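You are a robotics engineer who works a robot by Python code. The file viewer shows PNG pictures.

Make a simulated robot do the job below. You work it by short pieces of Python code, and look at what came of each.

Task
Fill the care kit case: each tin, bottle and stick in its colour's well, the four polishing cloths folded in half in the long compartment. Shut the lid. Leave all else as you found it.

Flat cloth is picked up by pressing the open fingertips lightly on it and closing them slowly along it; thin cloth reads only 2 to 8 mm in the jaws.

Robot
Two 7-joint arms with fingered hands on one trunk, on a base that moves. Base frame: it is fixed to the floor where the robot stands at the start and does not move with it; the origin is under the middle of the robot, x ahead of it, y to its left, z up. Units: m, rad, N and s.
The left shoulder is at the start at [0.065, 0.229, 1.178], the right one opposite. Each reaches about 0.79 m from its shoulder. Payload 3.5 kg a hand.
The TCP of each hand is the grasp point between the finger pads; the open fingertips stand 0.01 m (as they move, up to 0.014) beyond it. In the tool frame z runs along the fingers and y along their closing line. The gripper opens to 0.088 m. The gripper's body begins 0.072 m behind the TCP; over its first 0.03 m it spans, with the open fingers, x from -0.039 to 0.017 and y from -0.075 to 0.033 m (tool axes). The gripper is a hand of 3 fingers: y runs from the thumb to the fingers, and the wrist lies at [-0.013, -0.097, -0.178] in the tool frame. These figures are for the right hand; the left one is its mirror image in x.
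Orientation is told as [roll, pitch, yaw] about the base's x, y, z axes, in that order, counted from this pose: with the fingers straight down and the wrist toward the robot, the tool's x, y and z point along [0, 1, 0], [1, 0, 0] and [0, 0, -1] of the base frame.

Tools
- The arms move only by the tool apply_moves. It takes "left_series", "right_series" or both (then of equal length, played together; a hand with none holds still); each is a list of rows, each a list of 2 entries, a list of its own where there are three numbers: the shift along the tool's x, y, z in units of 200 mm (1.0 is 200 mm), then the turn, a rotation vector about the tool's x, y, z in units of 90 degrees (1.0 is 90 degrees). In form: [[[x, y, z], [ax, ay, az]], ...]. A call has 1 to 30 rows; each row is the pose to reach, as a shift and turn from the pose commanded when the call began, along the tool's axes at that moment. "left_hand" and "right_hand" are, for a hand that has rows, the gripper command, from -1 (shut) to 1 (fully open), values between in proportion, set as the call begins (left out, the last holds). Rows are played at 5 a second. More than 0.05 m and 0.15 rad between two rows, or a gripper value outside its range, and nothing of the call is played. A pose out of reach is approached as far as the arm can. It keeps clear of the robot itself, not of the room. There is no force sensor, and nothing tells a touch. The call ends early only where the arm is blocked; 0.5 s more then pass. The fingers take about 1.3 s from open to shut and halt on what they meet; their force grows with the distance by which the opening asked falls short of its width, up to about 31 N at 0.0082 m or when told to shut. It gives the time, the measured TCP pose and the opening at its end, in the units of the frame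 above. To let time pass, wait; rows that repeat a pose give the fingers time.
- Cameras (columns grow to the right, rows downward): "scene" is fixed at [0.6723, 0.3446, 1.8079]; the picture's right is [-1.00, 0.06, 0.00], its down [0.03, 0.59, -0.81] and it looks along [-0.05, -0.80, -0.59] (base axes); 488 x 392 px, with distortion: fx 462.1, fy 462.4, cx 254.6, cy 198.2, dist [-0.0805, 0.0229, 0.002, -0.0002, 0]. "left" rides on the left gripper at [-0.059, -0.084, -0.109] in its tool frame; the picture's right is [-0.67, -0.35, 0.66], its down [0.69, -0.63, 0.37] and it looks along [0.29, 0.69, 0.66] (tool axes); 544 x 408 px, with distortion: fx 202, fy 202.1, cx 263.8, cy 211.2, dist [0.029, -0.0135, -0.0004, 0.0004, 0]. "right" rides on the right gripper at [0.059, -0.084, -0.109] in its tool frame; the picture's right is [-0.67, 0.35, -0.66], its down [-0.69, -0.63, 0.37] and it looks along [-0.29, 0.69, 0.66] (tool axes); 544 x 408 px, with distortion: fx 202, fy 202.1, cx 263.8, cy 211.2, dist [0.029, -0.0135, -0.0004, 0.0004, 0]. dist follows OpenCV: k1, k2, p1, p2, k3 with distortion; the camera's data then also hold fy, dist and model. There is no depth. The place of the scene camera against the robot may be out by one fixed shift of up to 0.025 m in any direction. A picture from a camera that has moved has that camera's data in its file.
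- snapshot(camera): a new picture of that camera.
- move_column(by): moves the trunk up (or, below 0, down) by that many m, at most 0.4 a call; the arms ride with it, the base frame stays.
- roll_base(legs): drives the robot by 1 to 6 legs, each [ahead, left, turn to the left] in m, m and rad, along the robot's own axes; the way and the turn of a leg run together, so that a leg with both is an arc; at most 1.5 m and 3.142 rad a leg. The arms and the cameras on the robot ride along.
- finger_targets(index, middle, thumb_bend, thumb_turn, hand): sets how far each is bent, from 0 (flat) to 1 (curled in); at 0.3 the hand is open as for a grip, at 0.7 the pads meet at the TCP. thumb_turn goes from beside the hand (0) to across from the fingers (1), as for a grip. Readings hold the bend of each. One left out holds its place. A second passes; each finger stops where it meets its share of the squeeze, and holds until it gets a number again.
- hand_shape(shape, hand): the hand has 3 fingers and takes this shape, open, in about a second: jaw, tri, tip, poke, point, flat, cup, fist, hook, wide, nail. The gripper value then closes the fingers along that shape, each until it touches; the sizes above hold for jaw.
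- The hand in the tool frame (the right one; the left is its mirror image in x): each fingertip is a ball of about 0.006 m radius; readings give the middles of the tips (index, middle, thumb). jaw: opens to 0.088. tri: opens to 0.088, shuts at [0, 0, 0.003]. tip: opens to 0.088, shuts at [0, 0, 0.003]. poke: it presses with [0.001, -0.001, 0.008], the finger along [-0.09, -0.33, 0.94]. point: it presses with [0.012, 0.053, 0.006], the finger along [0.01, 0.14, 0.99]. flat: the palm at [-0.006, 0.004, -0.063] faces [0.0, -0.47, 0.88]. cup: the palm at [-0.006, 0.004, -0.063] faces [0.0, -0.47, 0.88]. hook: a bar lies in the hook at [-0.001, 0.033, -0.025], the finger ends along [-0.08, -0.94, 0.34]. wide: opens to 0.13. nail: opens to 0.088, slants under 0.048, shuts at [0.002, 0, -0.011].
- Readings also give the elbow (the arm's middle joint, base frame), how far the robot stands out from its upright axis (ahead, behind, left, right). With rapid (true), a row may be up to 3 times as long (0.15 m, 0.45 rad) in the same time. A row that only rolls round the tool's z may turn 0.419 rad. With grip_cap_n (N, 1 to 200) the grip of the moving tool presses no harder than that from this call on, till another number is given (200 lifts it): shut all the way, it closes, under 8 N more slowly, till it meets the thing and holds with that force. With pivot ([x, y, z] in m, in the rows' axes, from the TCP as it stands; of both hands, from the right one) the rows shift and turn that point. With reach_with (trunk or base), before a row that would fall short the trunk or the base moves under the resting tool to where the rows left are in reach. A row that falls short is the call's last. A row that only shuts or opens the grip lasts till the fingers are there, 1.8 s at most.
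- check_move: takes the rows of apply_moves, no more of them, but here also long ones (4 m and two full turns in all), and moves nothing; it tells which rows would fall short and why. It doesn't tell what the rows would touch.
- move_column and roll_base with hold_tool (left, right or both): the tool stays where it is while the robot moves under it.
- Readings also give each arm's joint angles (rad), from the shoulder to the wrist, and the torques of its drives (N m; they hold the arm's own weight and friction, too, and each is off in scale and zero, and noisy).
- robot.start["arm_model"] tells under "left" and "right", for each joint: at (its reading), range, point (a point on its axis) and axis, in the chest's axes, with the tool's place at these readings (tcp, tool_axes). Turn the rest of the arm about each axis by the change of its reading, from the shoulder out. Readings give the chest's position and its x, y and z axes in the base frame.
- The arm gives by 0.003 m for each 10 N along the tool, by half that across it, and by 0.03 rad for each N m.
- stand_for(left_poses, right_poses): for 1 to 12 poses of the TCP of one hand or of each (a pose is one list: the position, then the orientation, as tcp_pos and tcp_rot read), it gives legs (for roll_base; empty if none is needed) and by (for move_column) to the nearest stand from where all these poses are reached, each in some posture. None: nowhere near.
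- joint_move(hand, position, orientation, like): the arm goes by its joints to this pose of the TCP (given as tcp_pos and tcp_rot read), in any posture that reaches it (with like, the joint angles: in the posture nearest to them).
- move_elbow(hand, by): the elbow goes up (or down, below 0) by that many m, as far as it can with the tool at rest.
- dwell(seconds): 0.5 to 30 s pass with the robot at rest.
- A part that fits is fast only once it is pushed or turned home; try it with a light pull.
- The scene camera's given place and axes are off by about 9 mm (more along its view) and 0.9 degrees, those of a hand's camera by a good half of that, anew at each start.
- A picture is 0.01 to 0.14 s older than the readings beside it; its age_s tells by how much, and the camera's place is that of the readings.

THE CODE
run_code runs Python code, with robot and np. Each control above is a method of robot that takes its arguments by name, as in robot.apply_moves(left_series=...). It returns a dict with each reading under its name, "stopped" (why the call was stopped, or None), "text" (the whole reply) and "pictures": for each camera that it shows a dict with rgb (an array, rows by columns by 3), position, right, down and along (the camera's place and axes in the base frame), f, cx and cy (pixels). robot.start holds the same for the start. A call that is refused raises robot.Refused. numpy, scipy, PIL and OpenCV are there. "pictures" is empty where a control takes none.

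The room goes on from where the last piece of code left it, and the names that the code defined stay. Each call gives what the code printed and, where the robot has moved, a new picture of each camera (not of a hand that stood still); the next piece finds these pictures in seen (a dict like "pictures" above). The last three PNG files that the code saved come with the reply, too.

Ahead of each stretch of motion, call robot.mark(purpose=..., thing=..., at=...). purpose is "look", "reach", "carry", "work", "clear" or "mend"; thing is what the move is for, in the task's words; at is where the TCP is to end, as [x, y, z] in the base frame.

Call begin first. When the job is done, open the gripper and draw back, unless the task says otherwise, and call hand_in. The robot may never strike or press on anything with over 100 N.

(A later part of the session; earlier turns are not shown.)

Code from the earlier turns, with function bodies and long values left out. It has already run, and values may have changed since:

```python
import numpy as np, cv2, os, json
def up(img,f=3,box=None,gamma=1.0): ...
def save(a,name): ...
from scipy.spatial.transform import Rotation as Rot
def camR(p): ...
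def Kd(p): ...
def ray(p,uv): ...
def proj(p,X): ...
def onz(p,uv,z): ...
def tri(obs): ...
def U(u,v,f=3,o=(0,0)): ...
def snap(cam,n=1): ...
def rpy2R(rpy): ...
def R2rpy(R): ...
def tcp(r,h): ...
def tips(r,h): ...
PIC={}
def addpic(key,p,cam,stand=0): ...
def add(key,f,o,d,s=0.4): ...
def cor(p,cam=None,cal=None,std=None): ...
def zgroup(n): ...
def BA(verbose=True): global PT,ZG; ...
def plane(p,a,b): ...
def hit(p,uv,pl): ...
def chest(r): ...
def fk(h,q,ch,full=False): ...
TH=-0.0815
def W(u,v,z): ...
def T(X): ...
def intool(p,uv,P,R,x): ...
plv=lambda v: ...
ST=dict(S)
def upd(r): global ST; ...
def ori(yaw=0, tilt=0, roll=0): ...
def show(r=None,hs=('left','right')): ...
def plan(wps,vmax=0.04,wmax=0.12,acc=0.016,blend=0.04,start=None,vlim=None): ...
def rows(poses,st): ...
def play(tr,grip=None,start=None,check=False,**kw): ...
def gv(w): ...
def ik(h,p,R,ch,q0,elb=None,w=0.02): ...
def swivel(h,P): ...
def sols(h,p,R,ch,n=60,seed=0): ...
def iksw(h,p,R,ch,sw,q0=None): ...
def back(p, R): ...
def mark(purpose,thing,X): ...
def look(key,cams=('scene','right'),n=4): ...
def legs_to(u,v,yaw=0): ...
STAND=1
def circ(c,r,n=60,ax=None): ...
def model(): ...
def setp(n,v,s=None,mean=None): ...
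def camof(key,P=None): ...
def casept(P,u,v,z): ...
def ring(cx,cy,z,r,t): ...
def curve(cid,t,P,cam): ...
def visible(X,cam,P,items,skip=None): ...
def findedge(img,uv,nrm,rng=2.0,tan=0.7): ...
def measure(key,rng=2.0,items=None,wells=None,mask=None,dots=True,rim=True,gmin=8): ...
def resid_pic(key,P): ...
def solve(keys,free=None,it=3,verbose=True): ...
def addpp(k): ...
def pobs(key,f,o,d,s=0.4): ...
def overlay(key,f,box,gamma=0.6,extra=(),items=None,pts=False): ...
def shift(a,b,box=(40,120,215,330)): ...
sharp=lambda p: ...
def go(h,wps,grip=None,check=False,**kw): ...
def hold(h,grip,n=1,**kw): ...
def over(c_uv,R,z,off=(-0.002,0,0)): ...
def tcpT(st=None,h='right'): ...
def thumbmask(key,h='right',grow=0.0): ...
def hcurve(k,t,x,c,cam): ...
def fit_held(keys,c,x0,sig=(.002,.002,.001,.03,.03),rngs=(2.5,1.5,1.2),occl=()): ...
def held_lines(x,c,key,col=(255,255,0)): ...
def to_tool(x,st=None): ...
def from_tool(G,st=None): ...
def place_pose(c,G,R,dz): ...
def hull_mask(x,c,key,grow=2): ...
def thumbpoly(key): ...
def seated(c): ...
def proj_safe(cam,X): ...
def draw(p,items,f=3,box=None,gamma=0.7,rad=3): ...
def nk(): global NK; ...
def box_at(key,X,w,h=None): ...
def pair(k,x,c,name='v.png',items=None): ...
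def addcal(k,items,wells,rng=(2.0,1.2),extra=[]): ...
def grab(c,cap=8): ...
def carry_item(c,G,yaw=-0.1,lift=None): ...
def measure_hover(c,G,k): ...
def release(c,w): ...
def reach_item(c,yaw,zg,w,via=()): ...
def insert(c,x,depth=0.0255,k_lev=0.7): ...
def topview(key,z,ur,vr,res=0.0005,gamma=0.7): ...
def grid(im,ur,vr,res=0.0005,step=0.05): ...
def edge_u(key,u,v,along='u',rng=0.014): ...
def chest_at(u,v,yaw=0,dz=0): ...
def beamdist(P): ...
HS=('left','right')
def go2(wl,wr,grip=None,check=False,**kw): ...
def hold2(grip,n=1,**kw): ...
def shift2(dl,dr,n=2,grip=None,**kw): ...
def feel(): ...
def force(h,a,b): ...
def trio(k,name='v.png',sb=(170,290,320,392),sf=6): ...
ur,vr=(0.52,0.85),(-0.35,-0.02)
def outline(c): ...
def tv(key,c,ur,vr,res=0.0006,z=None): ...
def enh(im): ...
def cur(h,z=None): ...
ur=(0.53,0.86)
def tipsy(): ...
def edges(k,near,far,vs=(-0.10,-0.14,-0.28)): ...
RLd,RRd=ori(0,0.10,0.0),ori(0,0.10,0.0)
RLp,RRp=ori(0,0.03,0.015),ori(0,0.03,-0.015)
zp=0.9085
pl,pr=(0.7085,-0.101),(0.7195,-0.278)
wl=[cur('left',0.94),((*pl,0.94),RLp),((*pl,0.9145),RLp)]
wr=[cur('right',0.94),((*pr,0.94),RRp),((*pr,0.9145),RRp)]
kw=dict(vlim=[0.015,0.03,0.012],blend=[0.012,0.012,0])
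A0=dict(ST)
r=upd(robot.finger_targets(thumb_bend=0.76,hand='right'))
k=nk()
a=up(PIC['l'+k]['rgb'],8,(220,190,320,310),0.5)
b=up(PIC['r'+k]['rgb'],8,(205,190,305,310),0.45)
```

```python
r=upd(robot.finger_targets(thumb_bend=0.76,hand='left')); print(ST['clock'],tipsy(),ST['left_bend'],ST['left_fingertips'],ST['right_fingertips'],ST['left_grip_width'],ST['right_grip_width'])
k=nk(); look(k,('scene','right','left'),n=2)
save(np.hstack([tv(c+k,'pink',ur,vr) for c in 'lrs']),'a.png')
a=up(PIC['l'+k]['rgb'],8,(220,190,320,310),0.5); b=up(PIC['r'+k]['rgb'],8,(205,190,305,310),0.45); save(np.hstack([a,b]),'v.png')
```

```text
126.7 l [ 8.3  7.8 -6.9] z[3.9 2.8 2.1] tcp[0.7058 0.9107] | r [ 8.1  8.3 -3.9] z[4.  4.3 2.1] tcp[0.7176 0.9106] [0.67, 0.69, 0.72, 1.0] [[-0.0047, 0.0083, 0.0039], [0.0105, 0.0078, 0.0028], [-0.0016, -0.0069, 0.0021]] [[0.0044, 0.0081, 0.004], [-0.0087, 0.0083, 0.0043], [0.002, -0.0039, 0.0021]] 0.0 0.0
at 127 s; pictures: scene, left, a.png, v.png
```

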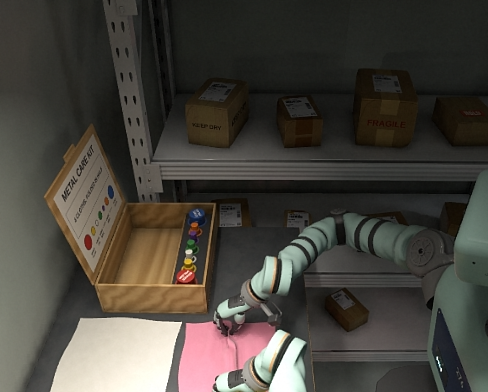

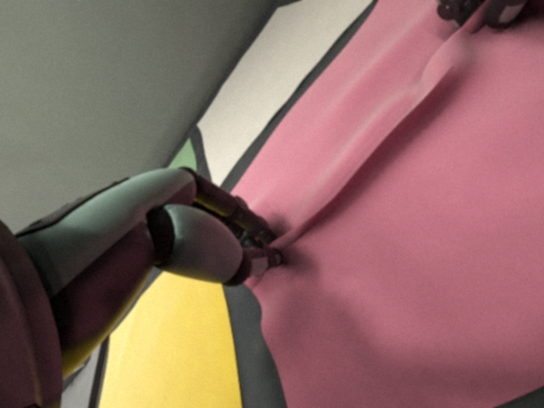

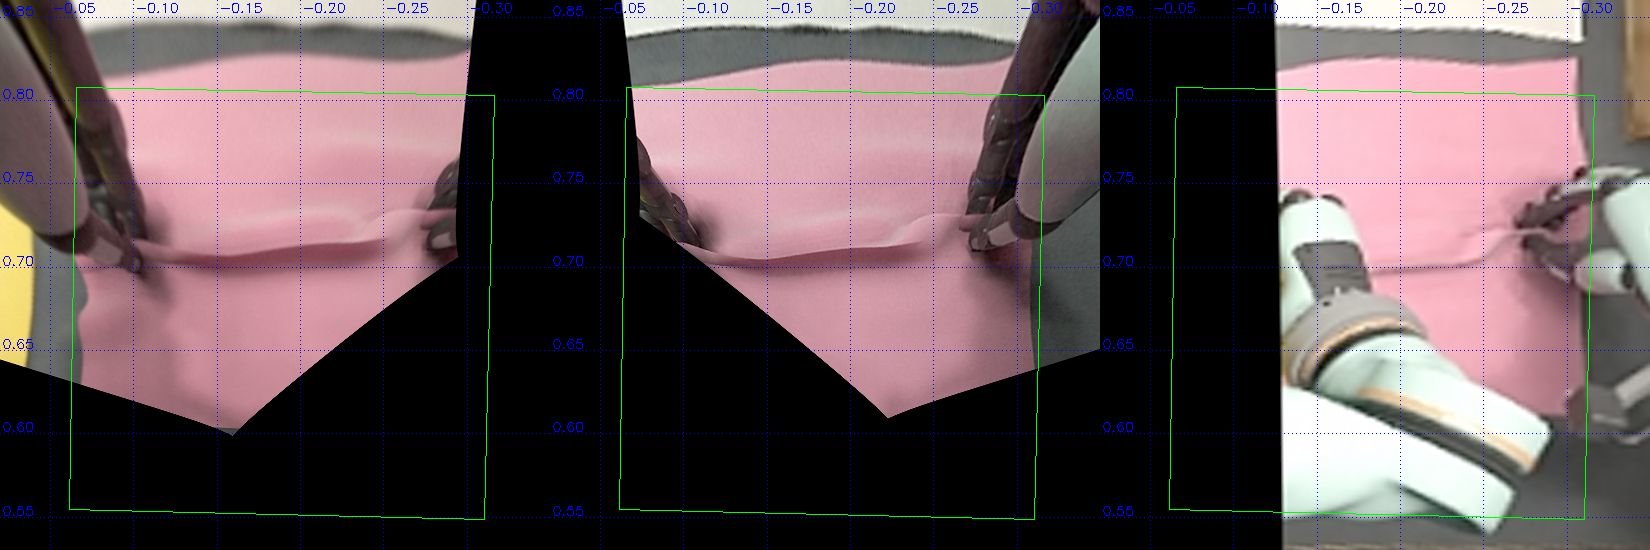

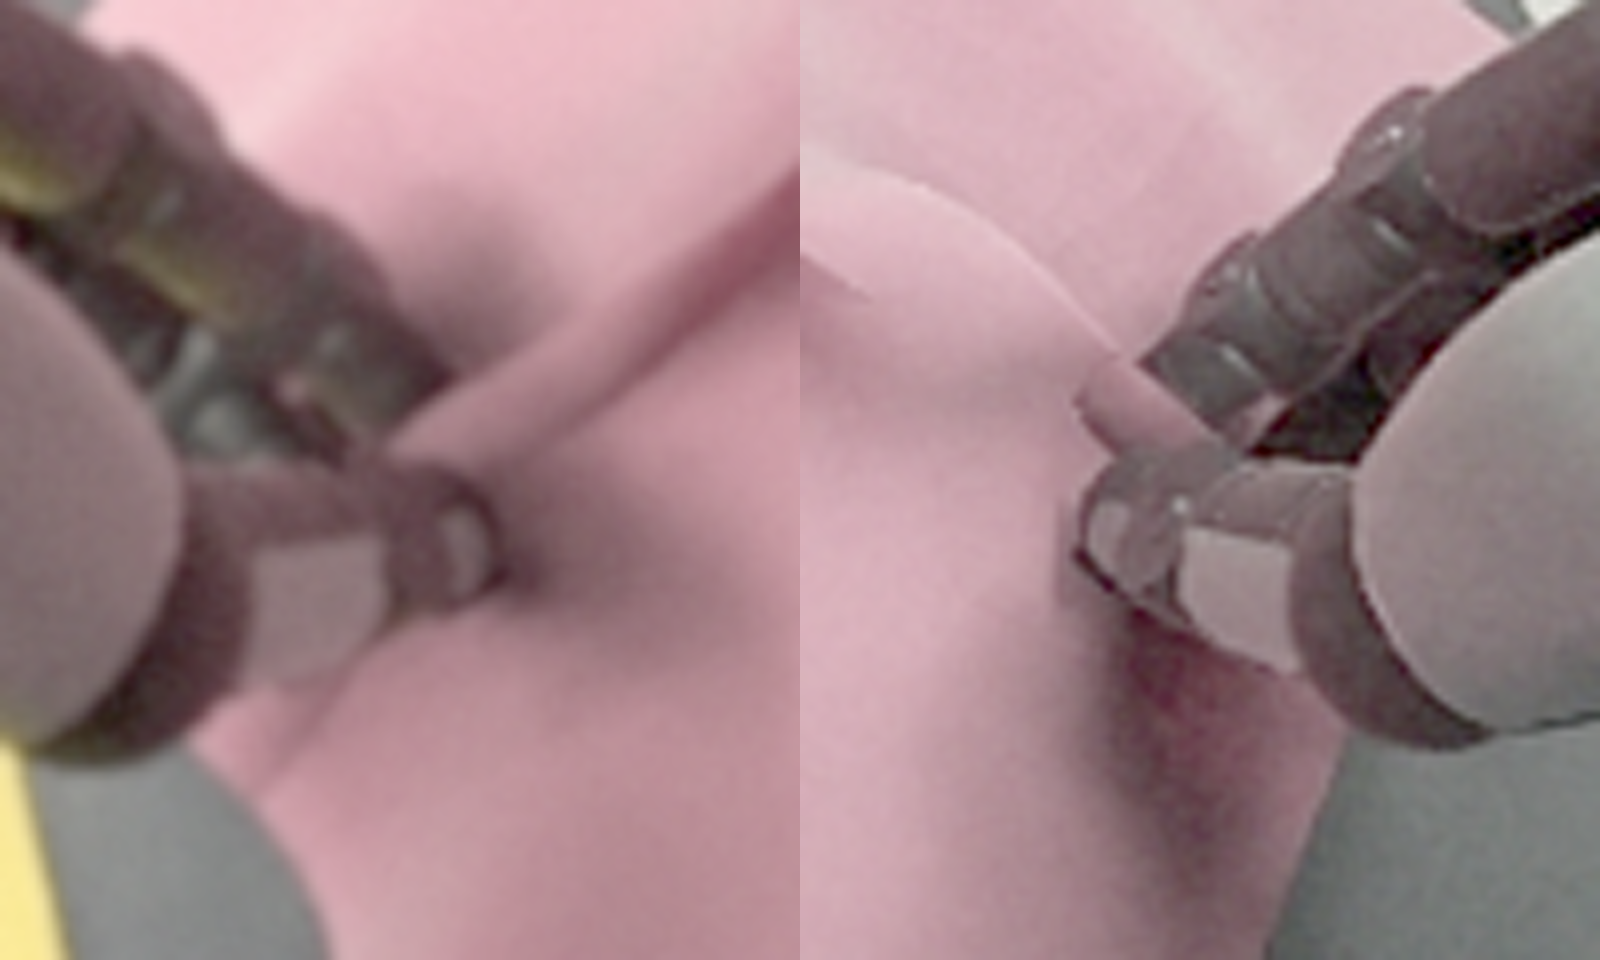

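```python
mark('carry','pink cloth',W(0.97,-0.574,0.93))
wl=[((0.708,-0.101,0.95),RLp),((0.725,-0.101,1.055),RLp)]; wr=[((0.718,-0.278,0.95),RRp),((0.725,-0.278,1.055),RRp)]
kw=dict(vlim=[0.012,0.025],blend=[0.01,0],acc=0.008)
r=go2(wl,wr,check=True,**kw); assert 'every row' in r['text']
r=go2(wl,wr,**kw); print(tipsy()); show()
k=nk(); look(k,('scene','right','left'),n=2)
save(up(PIC['s'+k]['rgb'],8,(150,240,320,392),0.7),'s.png')
save(np.hstack([up(PIC['l'+k]['rgb'],2.5,(200,0,544,408),0.7),up(PIC['r'+k]['rgb'],2.5,(0,0,344,408),0.6)]),'v.png')
```

```text
10 rows; every row is in reach
l [ 9.5  7.8 -1.2] z[3.6 2.8 1.1] tcp[0.7271 1.0538] | r [10.3  8.3 -1.5] z[4.  4.3 0.8] tcp[0.7268 1.0541]
left uvz [ 0.7271 -0.1016  1.0538] rpy [ 0.017  -0.033   0.0025] w 0.0 elbow [0.593 0.173 1.12 ] q [1.539, 0.314, -0.862, 1.663, 1.648, -2.454, 2.244]
right uvz [ 0.7268 -0.2782  1.0541] rpy [-0.017  -0.021  -0.0025] w 0.0 elbow [ 0.481 -0.512  1.124] q [1.108, 1.18, -0.541, 2.103, 1.705, -1.991, 1.641]
t 129.4 base [ 0.2261 -0.0417] 0.0025 chest [ 0.2358 -0.0432  1.1476] [0.9863, -0.0812, -0.1436] [0.55, 0.26, 0.3, 0.54]
at 131 s; pictures: scene, right, left, s.png, v.png
```

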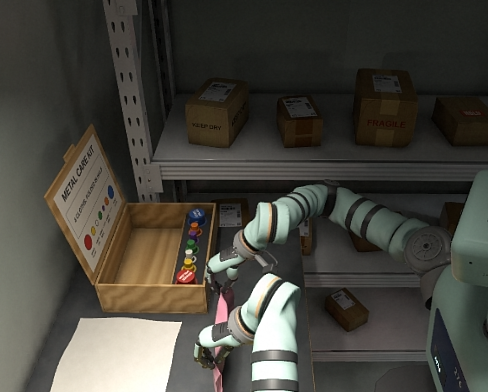

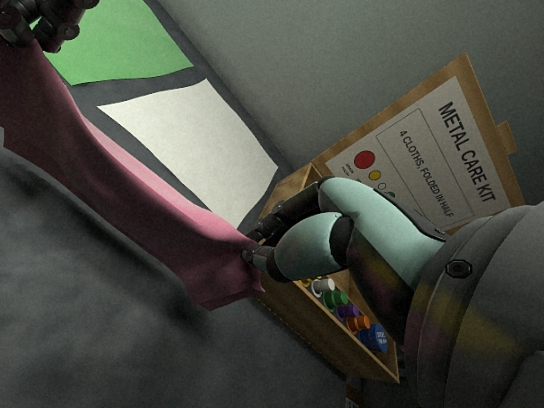

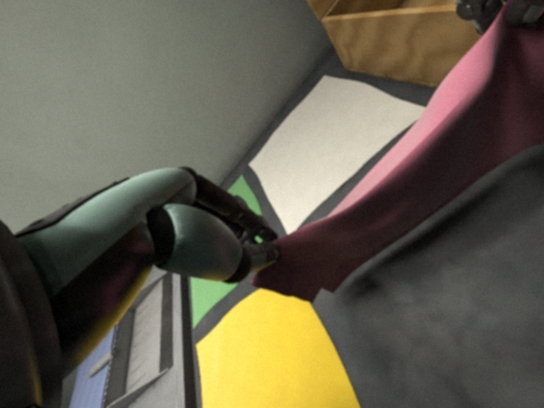

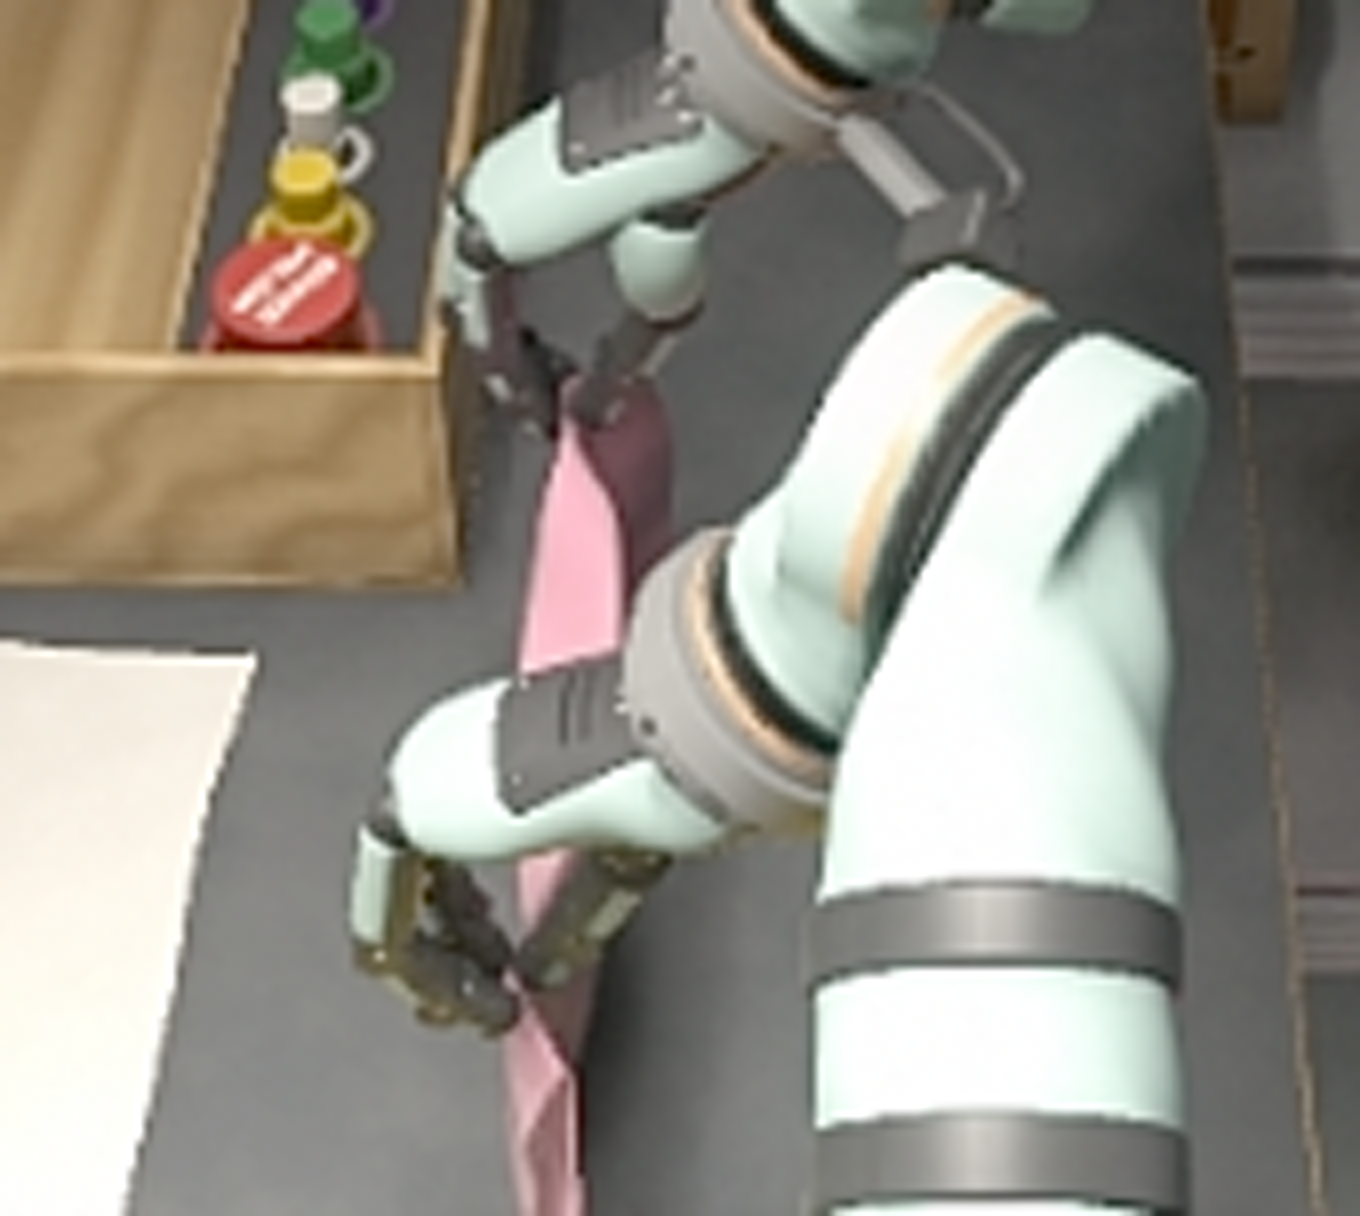

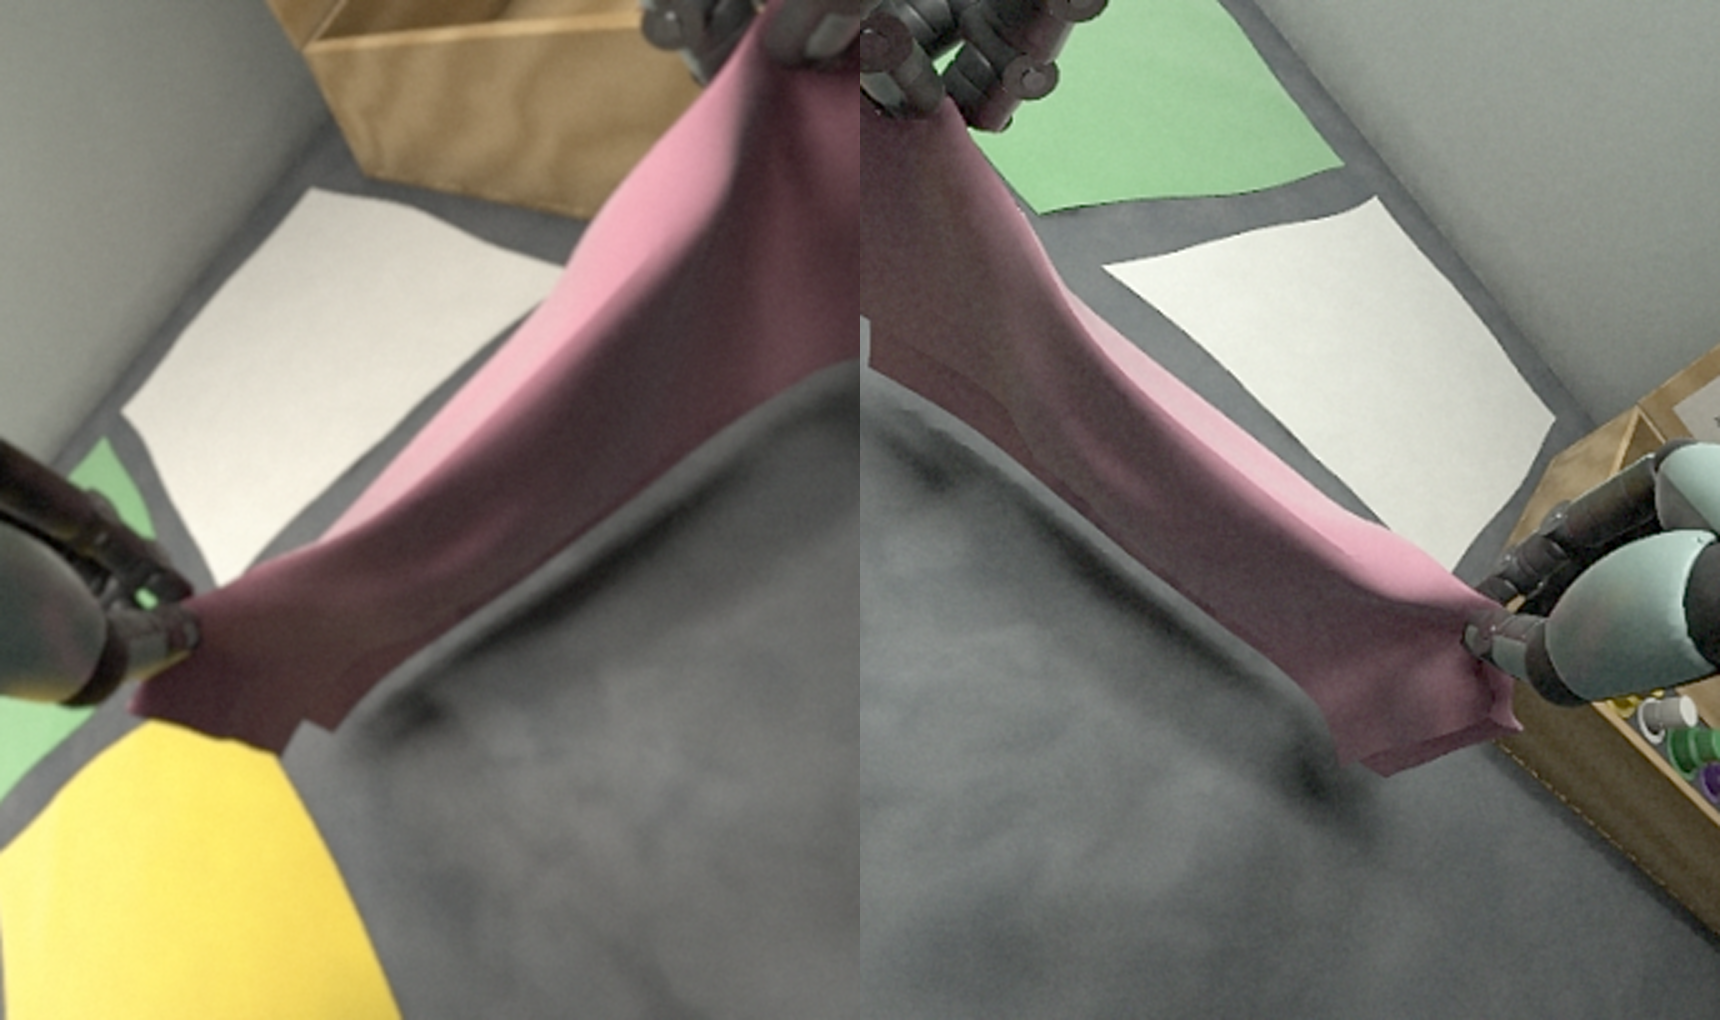

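```python
a=up(PIC['l'+k]['rgb'],7,(225,200,345,320),0.45); b=up(PIC['r'+k]['rgb'],7,(180,200,300,320),0.4)
c_=up(PIC['l'+k]['rgb'],7,(424,0,544,90),0.5); d=up(PIC['r'+k]['rgb'],7,(0,0,120,90),0.4)
save(np.vstack([np.hstack([a,b]),np.hstack([c_,d])]),'v.png')
cl,cr=camof('l'+k),camof('r'+k)
print(tri([(cl,U(335,735,2.5,(200,0))),(cr,U(6,366,2.5))]))
def onu(cam,uv,u): return hit(cam,uv,(np.array([1.,0,0]),u))
for nm,cam,uv in[('L near corner',cl,U(282,757,2.5,(200,0))),('L far corner',cl,U(335,735,2.5,(200,0))),('R a',cr,U(480,763,2.5)),('R b',cr,U(528,776,2.5)),('L top',cl,U(128,712,2.5,(200,0))),('R top',cr,U(662,730,2.5))]:
    print(nm,[onu(cam,uv,u) for u in(0.715,0.725,0.735)])
```

```text
(array([ 0.726 , -0.0778,  0.9151]), [array([-0.6, -0.7]), array([-1.1,  0.6])])
L near corner [array([ 0.715 , -0.0695,  0.96  ]), array([ 0.725 , -0.0567,  0.9328]), array([ 0.735 , -0.0439,  0.9057])]
L far corner [array([ 0.715 , -0.0882,  0.9444]), array([ 0.725 , -0.078 ,  0.9152]), array([ 0.735 , -0.0678,  0.8859])]
R a [array([ 0.715 , -0.3102,  0.9099]), array([ 0.725 , -0.323 ,  0.8751]), array([ 0.735 , -0.3357,  0.8402])]
R b [array([ 0.715 , -0.3242,  0.9351]), array([ 0.725 , -0.3389,  0.9037]), array([ 0.735 , -0.3535,  0.8722])]
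L top [array([ 0.715 , -0.0778,  1.0539]), array([ 0.725 , -0.0662,  1.0396]), array([ 0.735 , -0.0545,  1.0254])]
R top [array([ 0.715 , -0.3083,  1.0412]), array([ 0.725 , -0.3208,  1.0242]), array([ 0.735 , -0.3333,  1.0071])]
at 131 s; pictures: v.png
```

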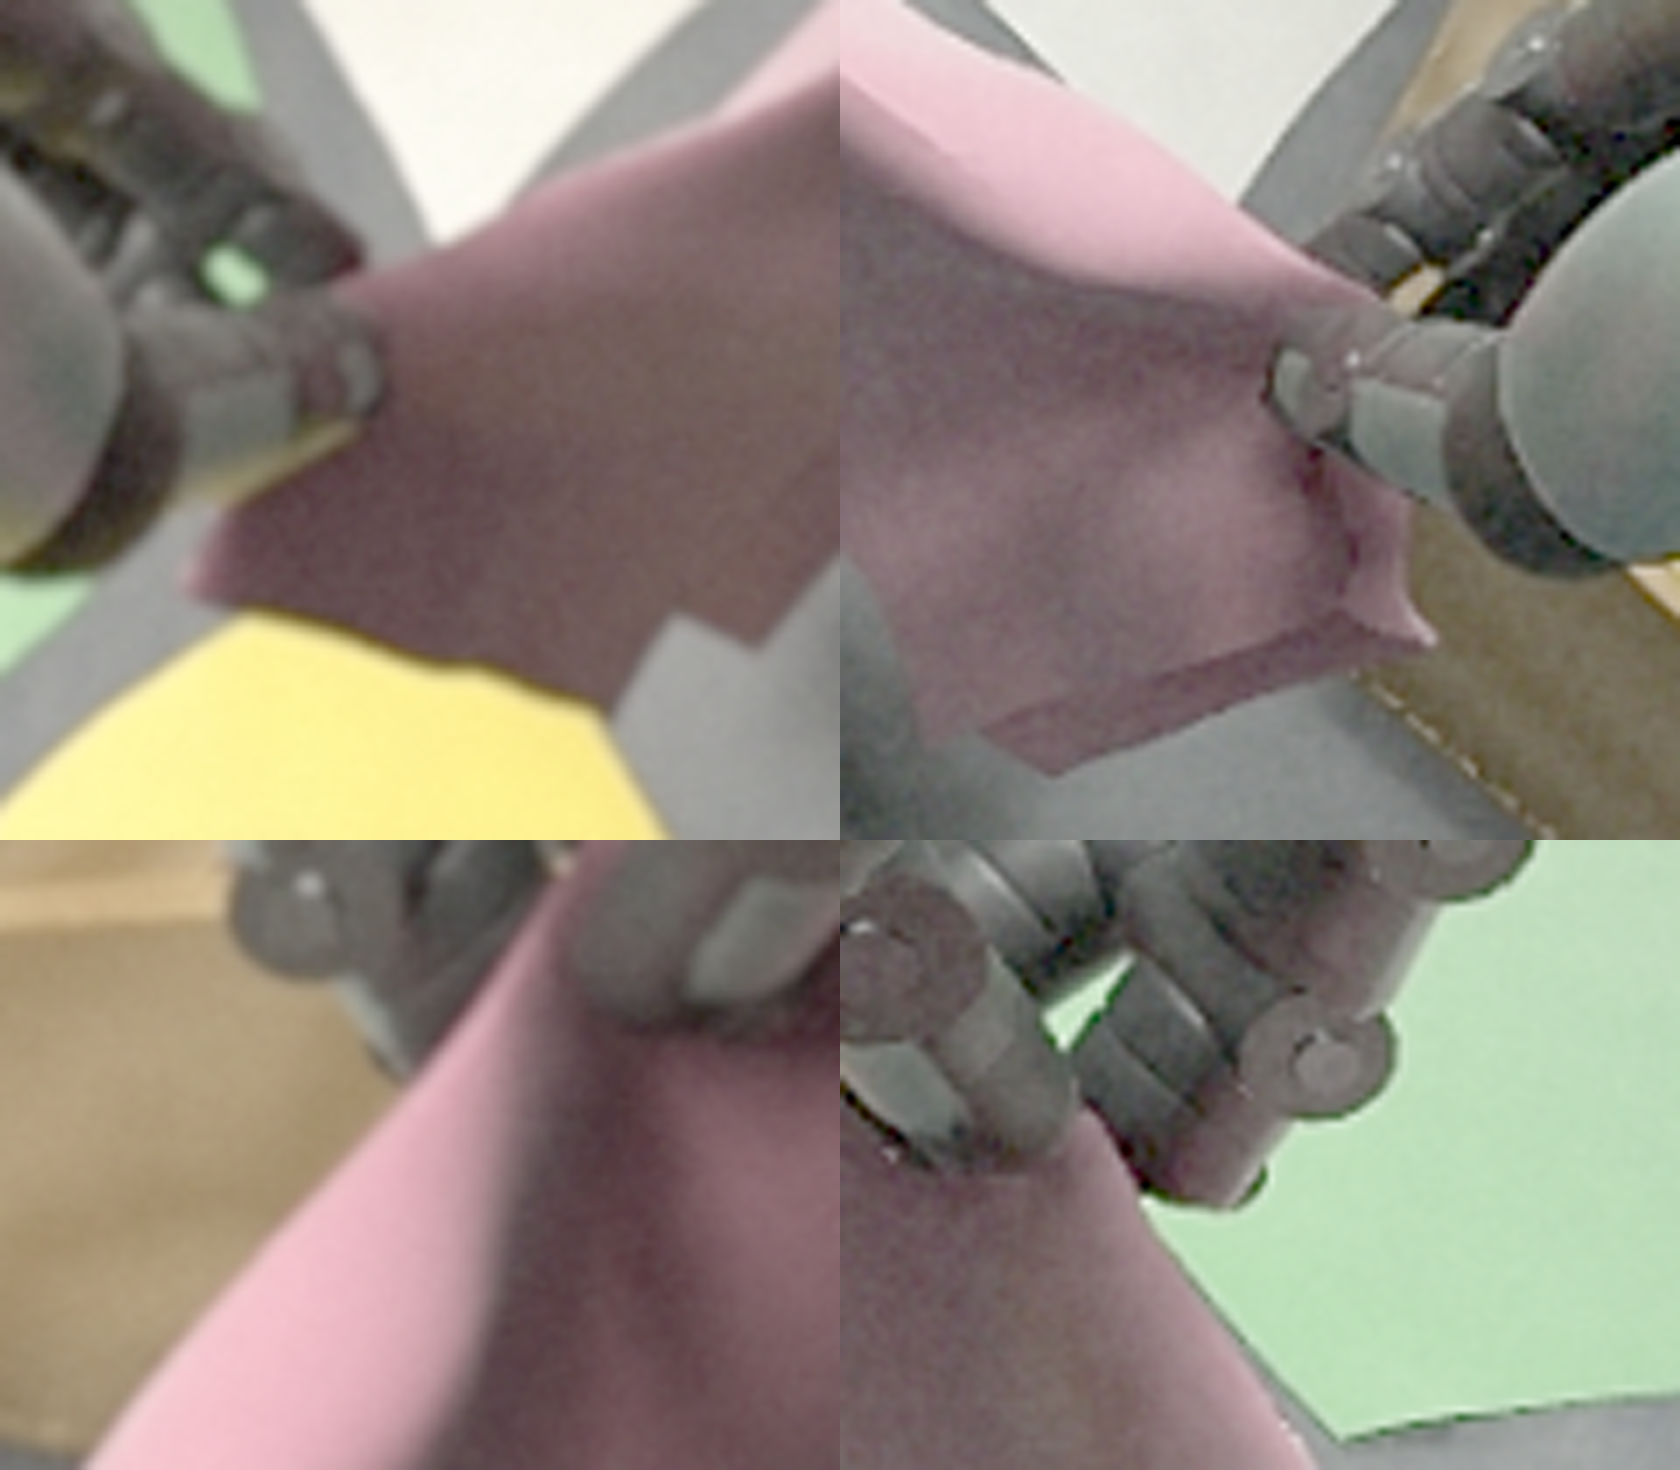

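```python
CS=(0.36,-0.20,-0.30)
def base_now():
    b=ST['robot x, y, heading']; X=T([b[0],b[1],0]); return (X[0],X[1],b[2]-TH)
def rel(pose,frm,to):
    """a pose (table axes position, base-frame R) wanted at stand frm -> the same arm pose at stand to"""
    M=Rot.from_euler('z',to[2]-frm[2]).as_matrix(); p=M@(np.array(pose[0])-[frm[0],frm[1],0])+[to[0],to[1],0]
    return (p,M@pose[1])
VL,VR=-0.401,-0.578
LAY=[(0.893,1.155,0.05),(0.893,1.078,0.08),(0.880,1.045,0.10),(0.905,1.025,0.12),(0.945,0.988,0.15),(0.977,0.952,0.18),(0.995,0.924,0.2)]
def laypath(h,pts,dz=0): return [((u,VL if h=='left' else VR,z+dz),ori(0,t,0.015 if h=='left' else -0.015)) for u,z,t in pts]
B=base_now()
tr={h:[(W(*p),R) for p,R in [rel(a,CS,B) for a in laypath(h,LAY+[(0.985,1.04,0.2)])]] for h in HS}
r=play(tr,check=True)
print([np.round(T(tr[h][0][0]),3) for h in HS])
ch=chest_at(*CS)
for a,b in zip(laypath('right',LAY),laypath('left',LAY)):
    o=[]
    for sw in(10,25,40,55):
        q,e1,e2,P=iksw('right',W(*a[0]),a[1],ch,sw); o.append('%d: q4 %.2f q6 %.2f beam %.3f ez %.2f'%(sw,q[3],q[5],beamdist(P),P[3][2]))
    q,e1,e2,P=iksw('left',W(*b[0]),b[1],ch,65)
    print(a[0],o,'L',np.round(q,2))
print(swivel('right',fk('right',ST['right_joint angles'],chest(ST),True)[2]),swivel('left',fk('left',ST['left_joint angles'],chest(ST),True)[2]))
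```

```text
8 rows; every row is in reach
[array([ 0.795, -0.075,  1.155]), array([ 0.848, -0.244,  1.155])]
(0.893, -0.578, 1.155) ['10: q4 1.39 q6 -2.51 beam 0.142 ez 1.09', '25: q4 1.39 q6 -2.35 beam 0.106 ez 1.10', '40: q4 1.39 q6 -2.15 beam 0.077 ez 1.13', '55: q4 1.40 q6 -1.94 beam 0.073 ez 1.16'] L [ 1.78  0.25 -0.74  1.19  1.69 -2.59  2.27]
(0.893, -0.578, 1.078) ['10: q4 1.53 q6 -2.30 beam 0.137 ez 1.03', '25: q4 1.53 q6 -2.16 beam 0.105 ez 1.04', '40: q4 1.54 q6 -1.98 beam 0.068 ez 1.06', '55: q4 1.54 q6 -1.78 beam 0.040 ez 1.10'] L [ 1.62  0.25 -0.82  1.34  1.52 -2.48  2.28]
(0.88, -0.578, 1.045) ['10: q4 1.64 q6 -2.25 beam 0.133 ez 0.99', '25: q4 1.64 q6 -2.11 beam 0.105 ez 1.01', '40: q4 1.64 q6 -1.93 beam 0.063 ez 1.04', '55: q4 1.64 q6 -1.73 beam 0.032 ez 1.07'] L [ 1.54  0.25 -0.87  1.42  1.48 -2.49  2.35]
(0.905, -0.578, 1.025) ['10: q4 1.54 q6 -2.06 beam 0.133 ez 0.99', '25: q4 1.54 q6 -1.94 beam 0.112 ez 1.00', '40: q4 1.55 q6 -1.79 beam 0.073 ez 1.03', '55: q4 1.55 q6 -1.61 beam 0.042 ez 1.07'] L [ 1.51  0.25 -0.89  1.35  1.32 -2.31  2.2 ]
(0.945, -0.578, 0.988) ['10: q4 1.36 q6 -1.77 beam 0.128 ez 0.99', '25: q4 1.36 q6 -1.68 beam 0.121 ez 1.00', '40: q4 1.36 q6 -1.55 beam 0.090 ez 1.03', '55: q4 1.37 q6 -1.41 beam 0.061 ez 1.06'] L [ 1.47  0.24 -0.92  1.22  1.09 -2.05  2.  ]
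(0.977, -0.578, 0.952) ['10: q4 1.18 q6 -1.51 beam 0.120 ez 0.99', '25: q4 1.18 q6 -1.44 beam 0.120 ez 1.00', '40: q4 1.18 q6 -1.34 beam 0.107 ez 1.02', '55: q4 1.19 q6 -1.21 beam 0.081 ez 1.05'] L [ 1.44  0.21 -0.95  1.07  0.92 -1.83  1.87]
(0.995, -0.578, 0.924) ['10: q4 1.05 q6 -1.33 beam 0.120 ez 1.00', '25: q4 1.05 q6 -1.27 beam 0.120 ez 1.00', '40: q4 1.05 q6 -1.18 beam 0.118 ez 1.02', '55: q4 1.05 q6 -1.07 beam 0.095 ez 1.05'] L [ 1.42  0.17 -0.96  0.95  0.81 -1.68  1.81]
72.3201367294914 66.769235339925
at 131 s; pictures: scene
```

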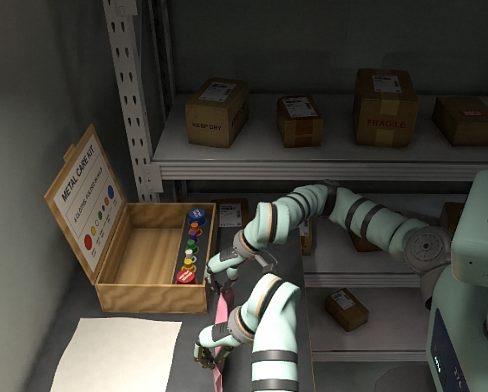

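```python
def sw(h): return round(swivel(h,fk(h,ST[h+'_joint angles'],chest(ST),True)[2]))
def to_entry():
    B=base_now(); el,er=[rel(laypath(h,LAY[:1])[0],CS,B) for h in HS]
    kw=dict(vmax=0.028,acc=0.007,wmax=0.1)
    r=go2([el],[er],check=True,**kw); assert 'every row' in r['text']
    r=go2([el],[er],**kw); print(tipsy(),'swivel',sw('left'),sw('right'),ST['right_elbow'])
to_entry()
def elbow_to(h,s):
    p,R=tcp(ST,h); q,e1,e2,P=iksw(h,p,R,chest(ST),s,np.array(ST[h+'_joint angles'])); by=P[3][2]-ST[h+'_elbow'][2]
    r=upd(robot.move_elbow(hand=h,by=float(by))); print('by',by,r['stopped'],'swivel',sw(h),ST[h+'_elbow'])
elbow_to('right',22); show(); print(tipsy())
k=nk(); look(k,('scene','right','left'),n=1)
```

```text
10 rows; every row is in reach
l [ 9.5  7.8 -1.2] z[3.6 2.8 1.1] tcp[0.7952 1.1549] | r [10.3  8.3 -1.5] z[4.  4.3 0.8] tcp[0.848  1.1553] swivel 74 55 [0.523, -0.464, 1.159]
by -0.05841412438540017 None swivel 20 [0.554, -0.385, 1.1]
left uvz [ 0.7948 -0.0742  1.1549] rpy [ 0.016  -0.047   0.2945] w 0.0 elbow [0.59  0.15  1.214] q [1.843, 0.332, -0.871, 1.23, 1.782, -2.485, 2.274]
right uvz [ 0.8488 -0.2427  1.1549] rpy [-0.016  -0.054   0.3045] w 0.0 elbow [ 0.584 -0.339  1.1  ] q [1.368, 0.478, 0.028, 1.407, 1.478, -2.423, 0.984]
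t 135.6 base [ 0.2261 -0.0417] 0.0025 chest [ 0.2368 -0.0426  1.147 ] [0.9861, -0.0813, -0.145] [0.67, 0.26, 0.3, 0.36]
l [ 9.5  7.8 -1.2] z[3.6 2.8 1.1] tcp[0.7948 1.1549] | r [10.3  8.3 -1.5] z[4.  4.3 0.8] tcp[0.8488 1.1549]
at 136 s; pictures: scene, right, left
```

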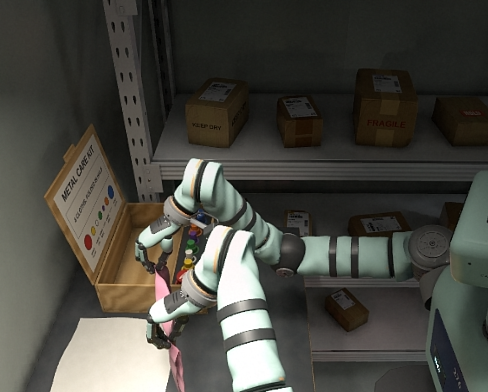

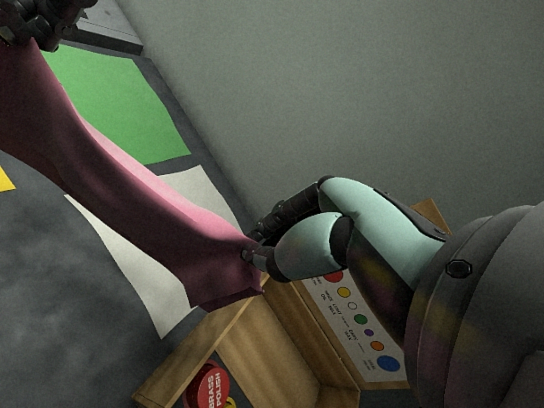

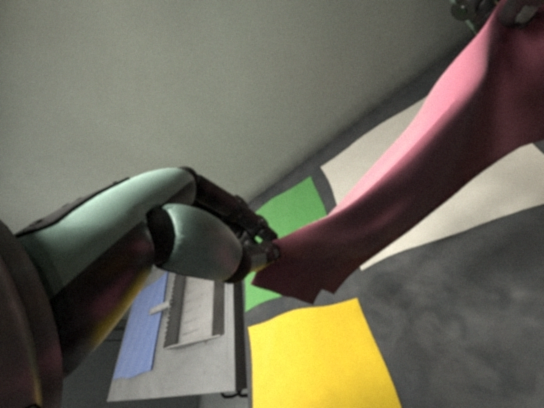

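```python
L=legs_to(*CS); print(L)
mark('carry','pink cloth',W(0.893,VR,1.155))
r=upd(robot.roll_base(legs=L)); STAND+=1; show(); print(tipsy())
k=nk(); look(k,('scene','right','left'),n=3)
save(overlay('r'+k,3,(0,0,544,408),0.6,items=[]),'a.png'); save(up(PIC['s'+k]['rgb'],3,None,0.7),'s.png')
```

```text
[[0.1564261650476394, -0.13720971644935626, -0.3025]]
left uvz [ 0.8942 -0.4037  1.1548] rpy [ 0.017  -0.047  -0.0075] w 0.0 elbow [ 0.765 -0.128  1.214] q [1.845, 0.332, -0.871, 1.232, 1.784, -2.487, 2.276]
right uvz [ 0.8957 -0.5804  1.155 ] rpy [-0.019  -0.054   0.0015] w 0.0 elbow [ 0.614 -0.593  1.1  ] q [1.37, 0.478, 0.026, 1.408, 1.48, -2.426, 0.988]
t 137.9 base [ 0.3525 -0.204 ] -0.3065 chest [ 0.3713 -0.2075  1.147 ] [0.917, -0.3713, -0.1455] [0.67, 0.25, 0.3, 0.36]
l [ 9.5  7.8 -1.2] z[3.6 2.8 1.1] tcp[0.8942 1.1548] | r [10.3  8.3 -1.5] z[4.  4.3 0.8] tcp[0.8957 1.155 ]
at 139 s; pictures: scene, right, left, a.png, s.png
```

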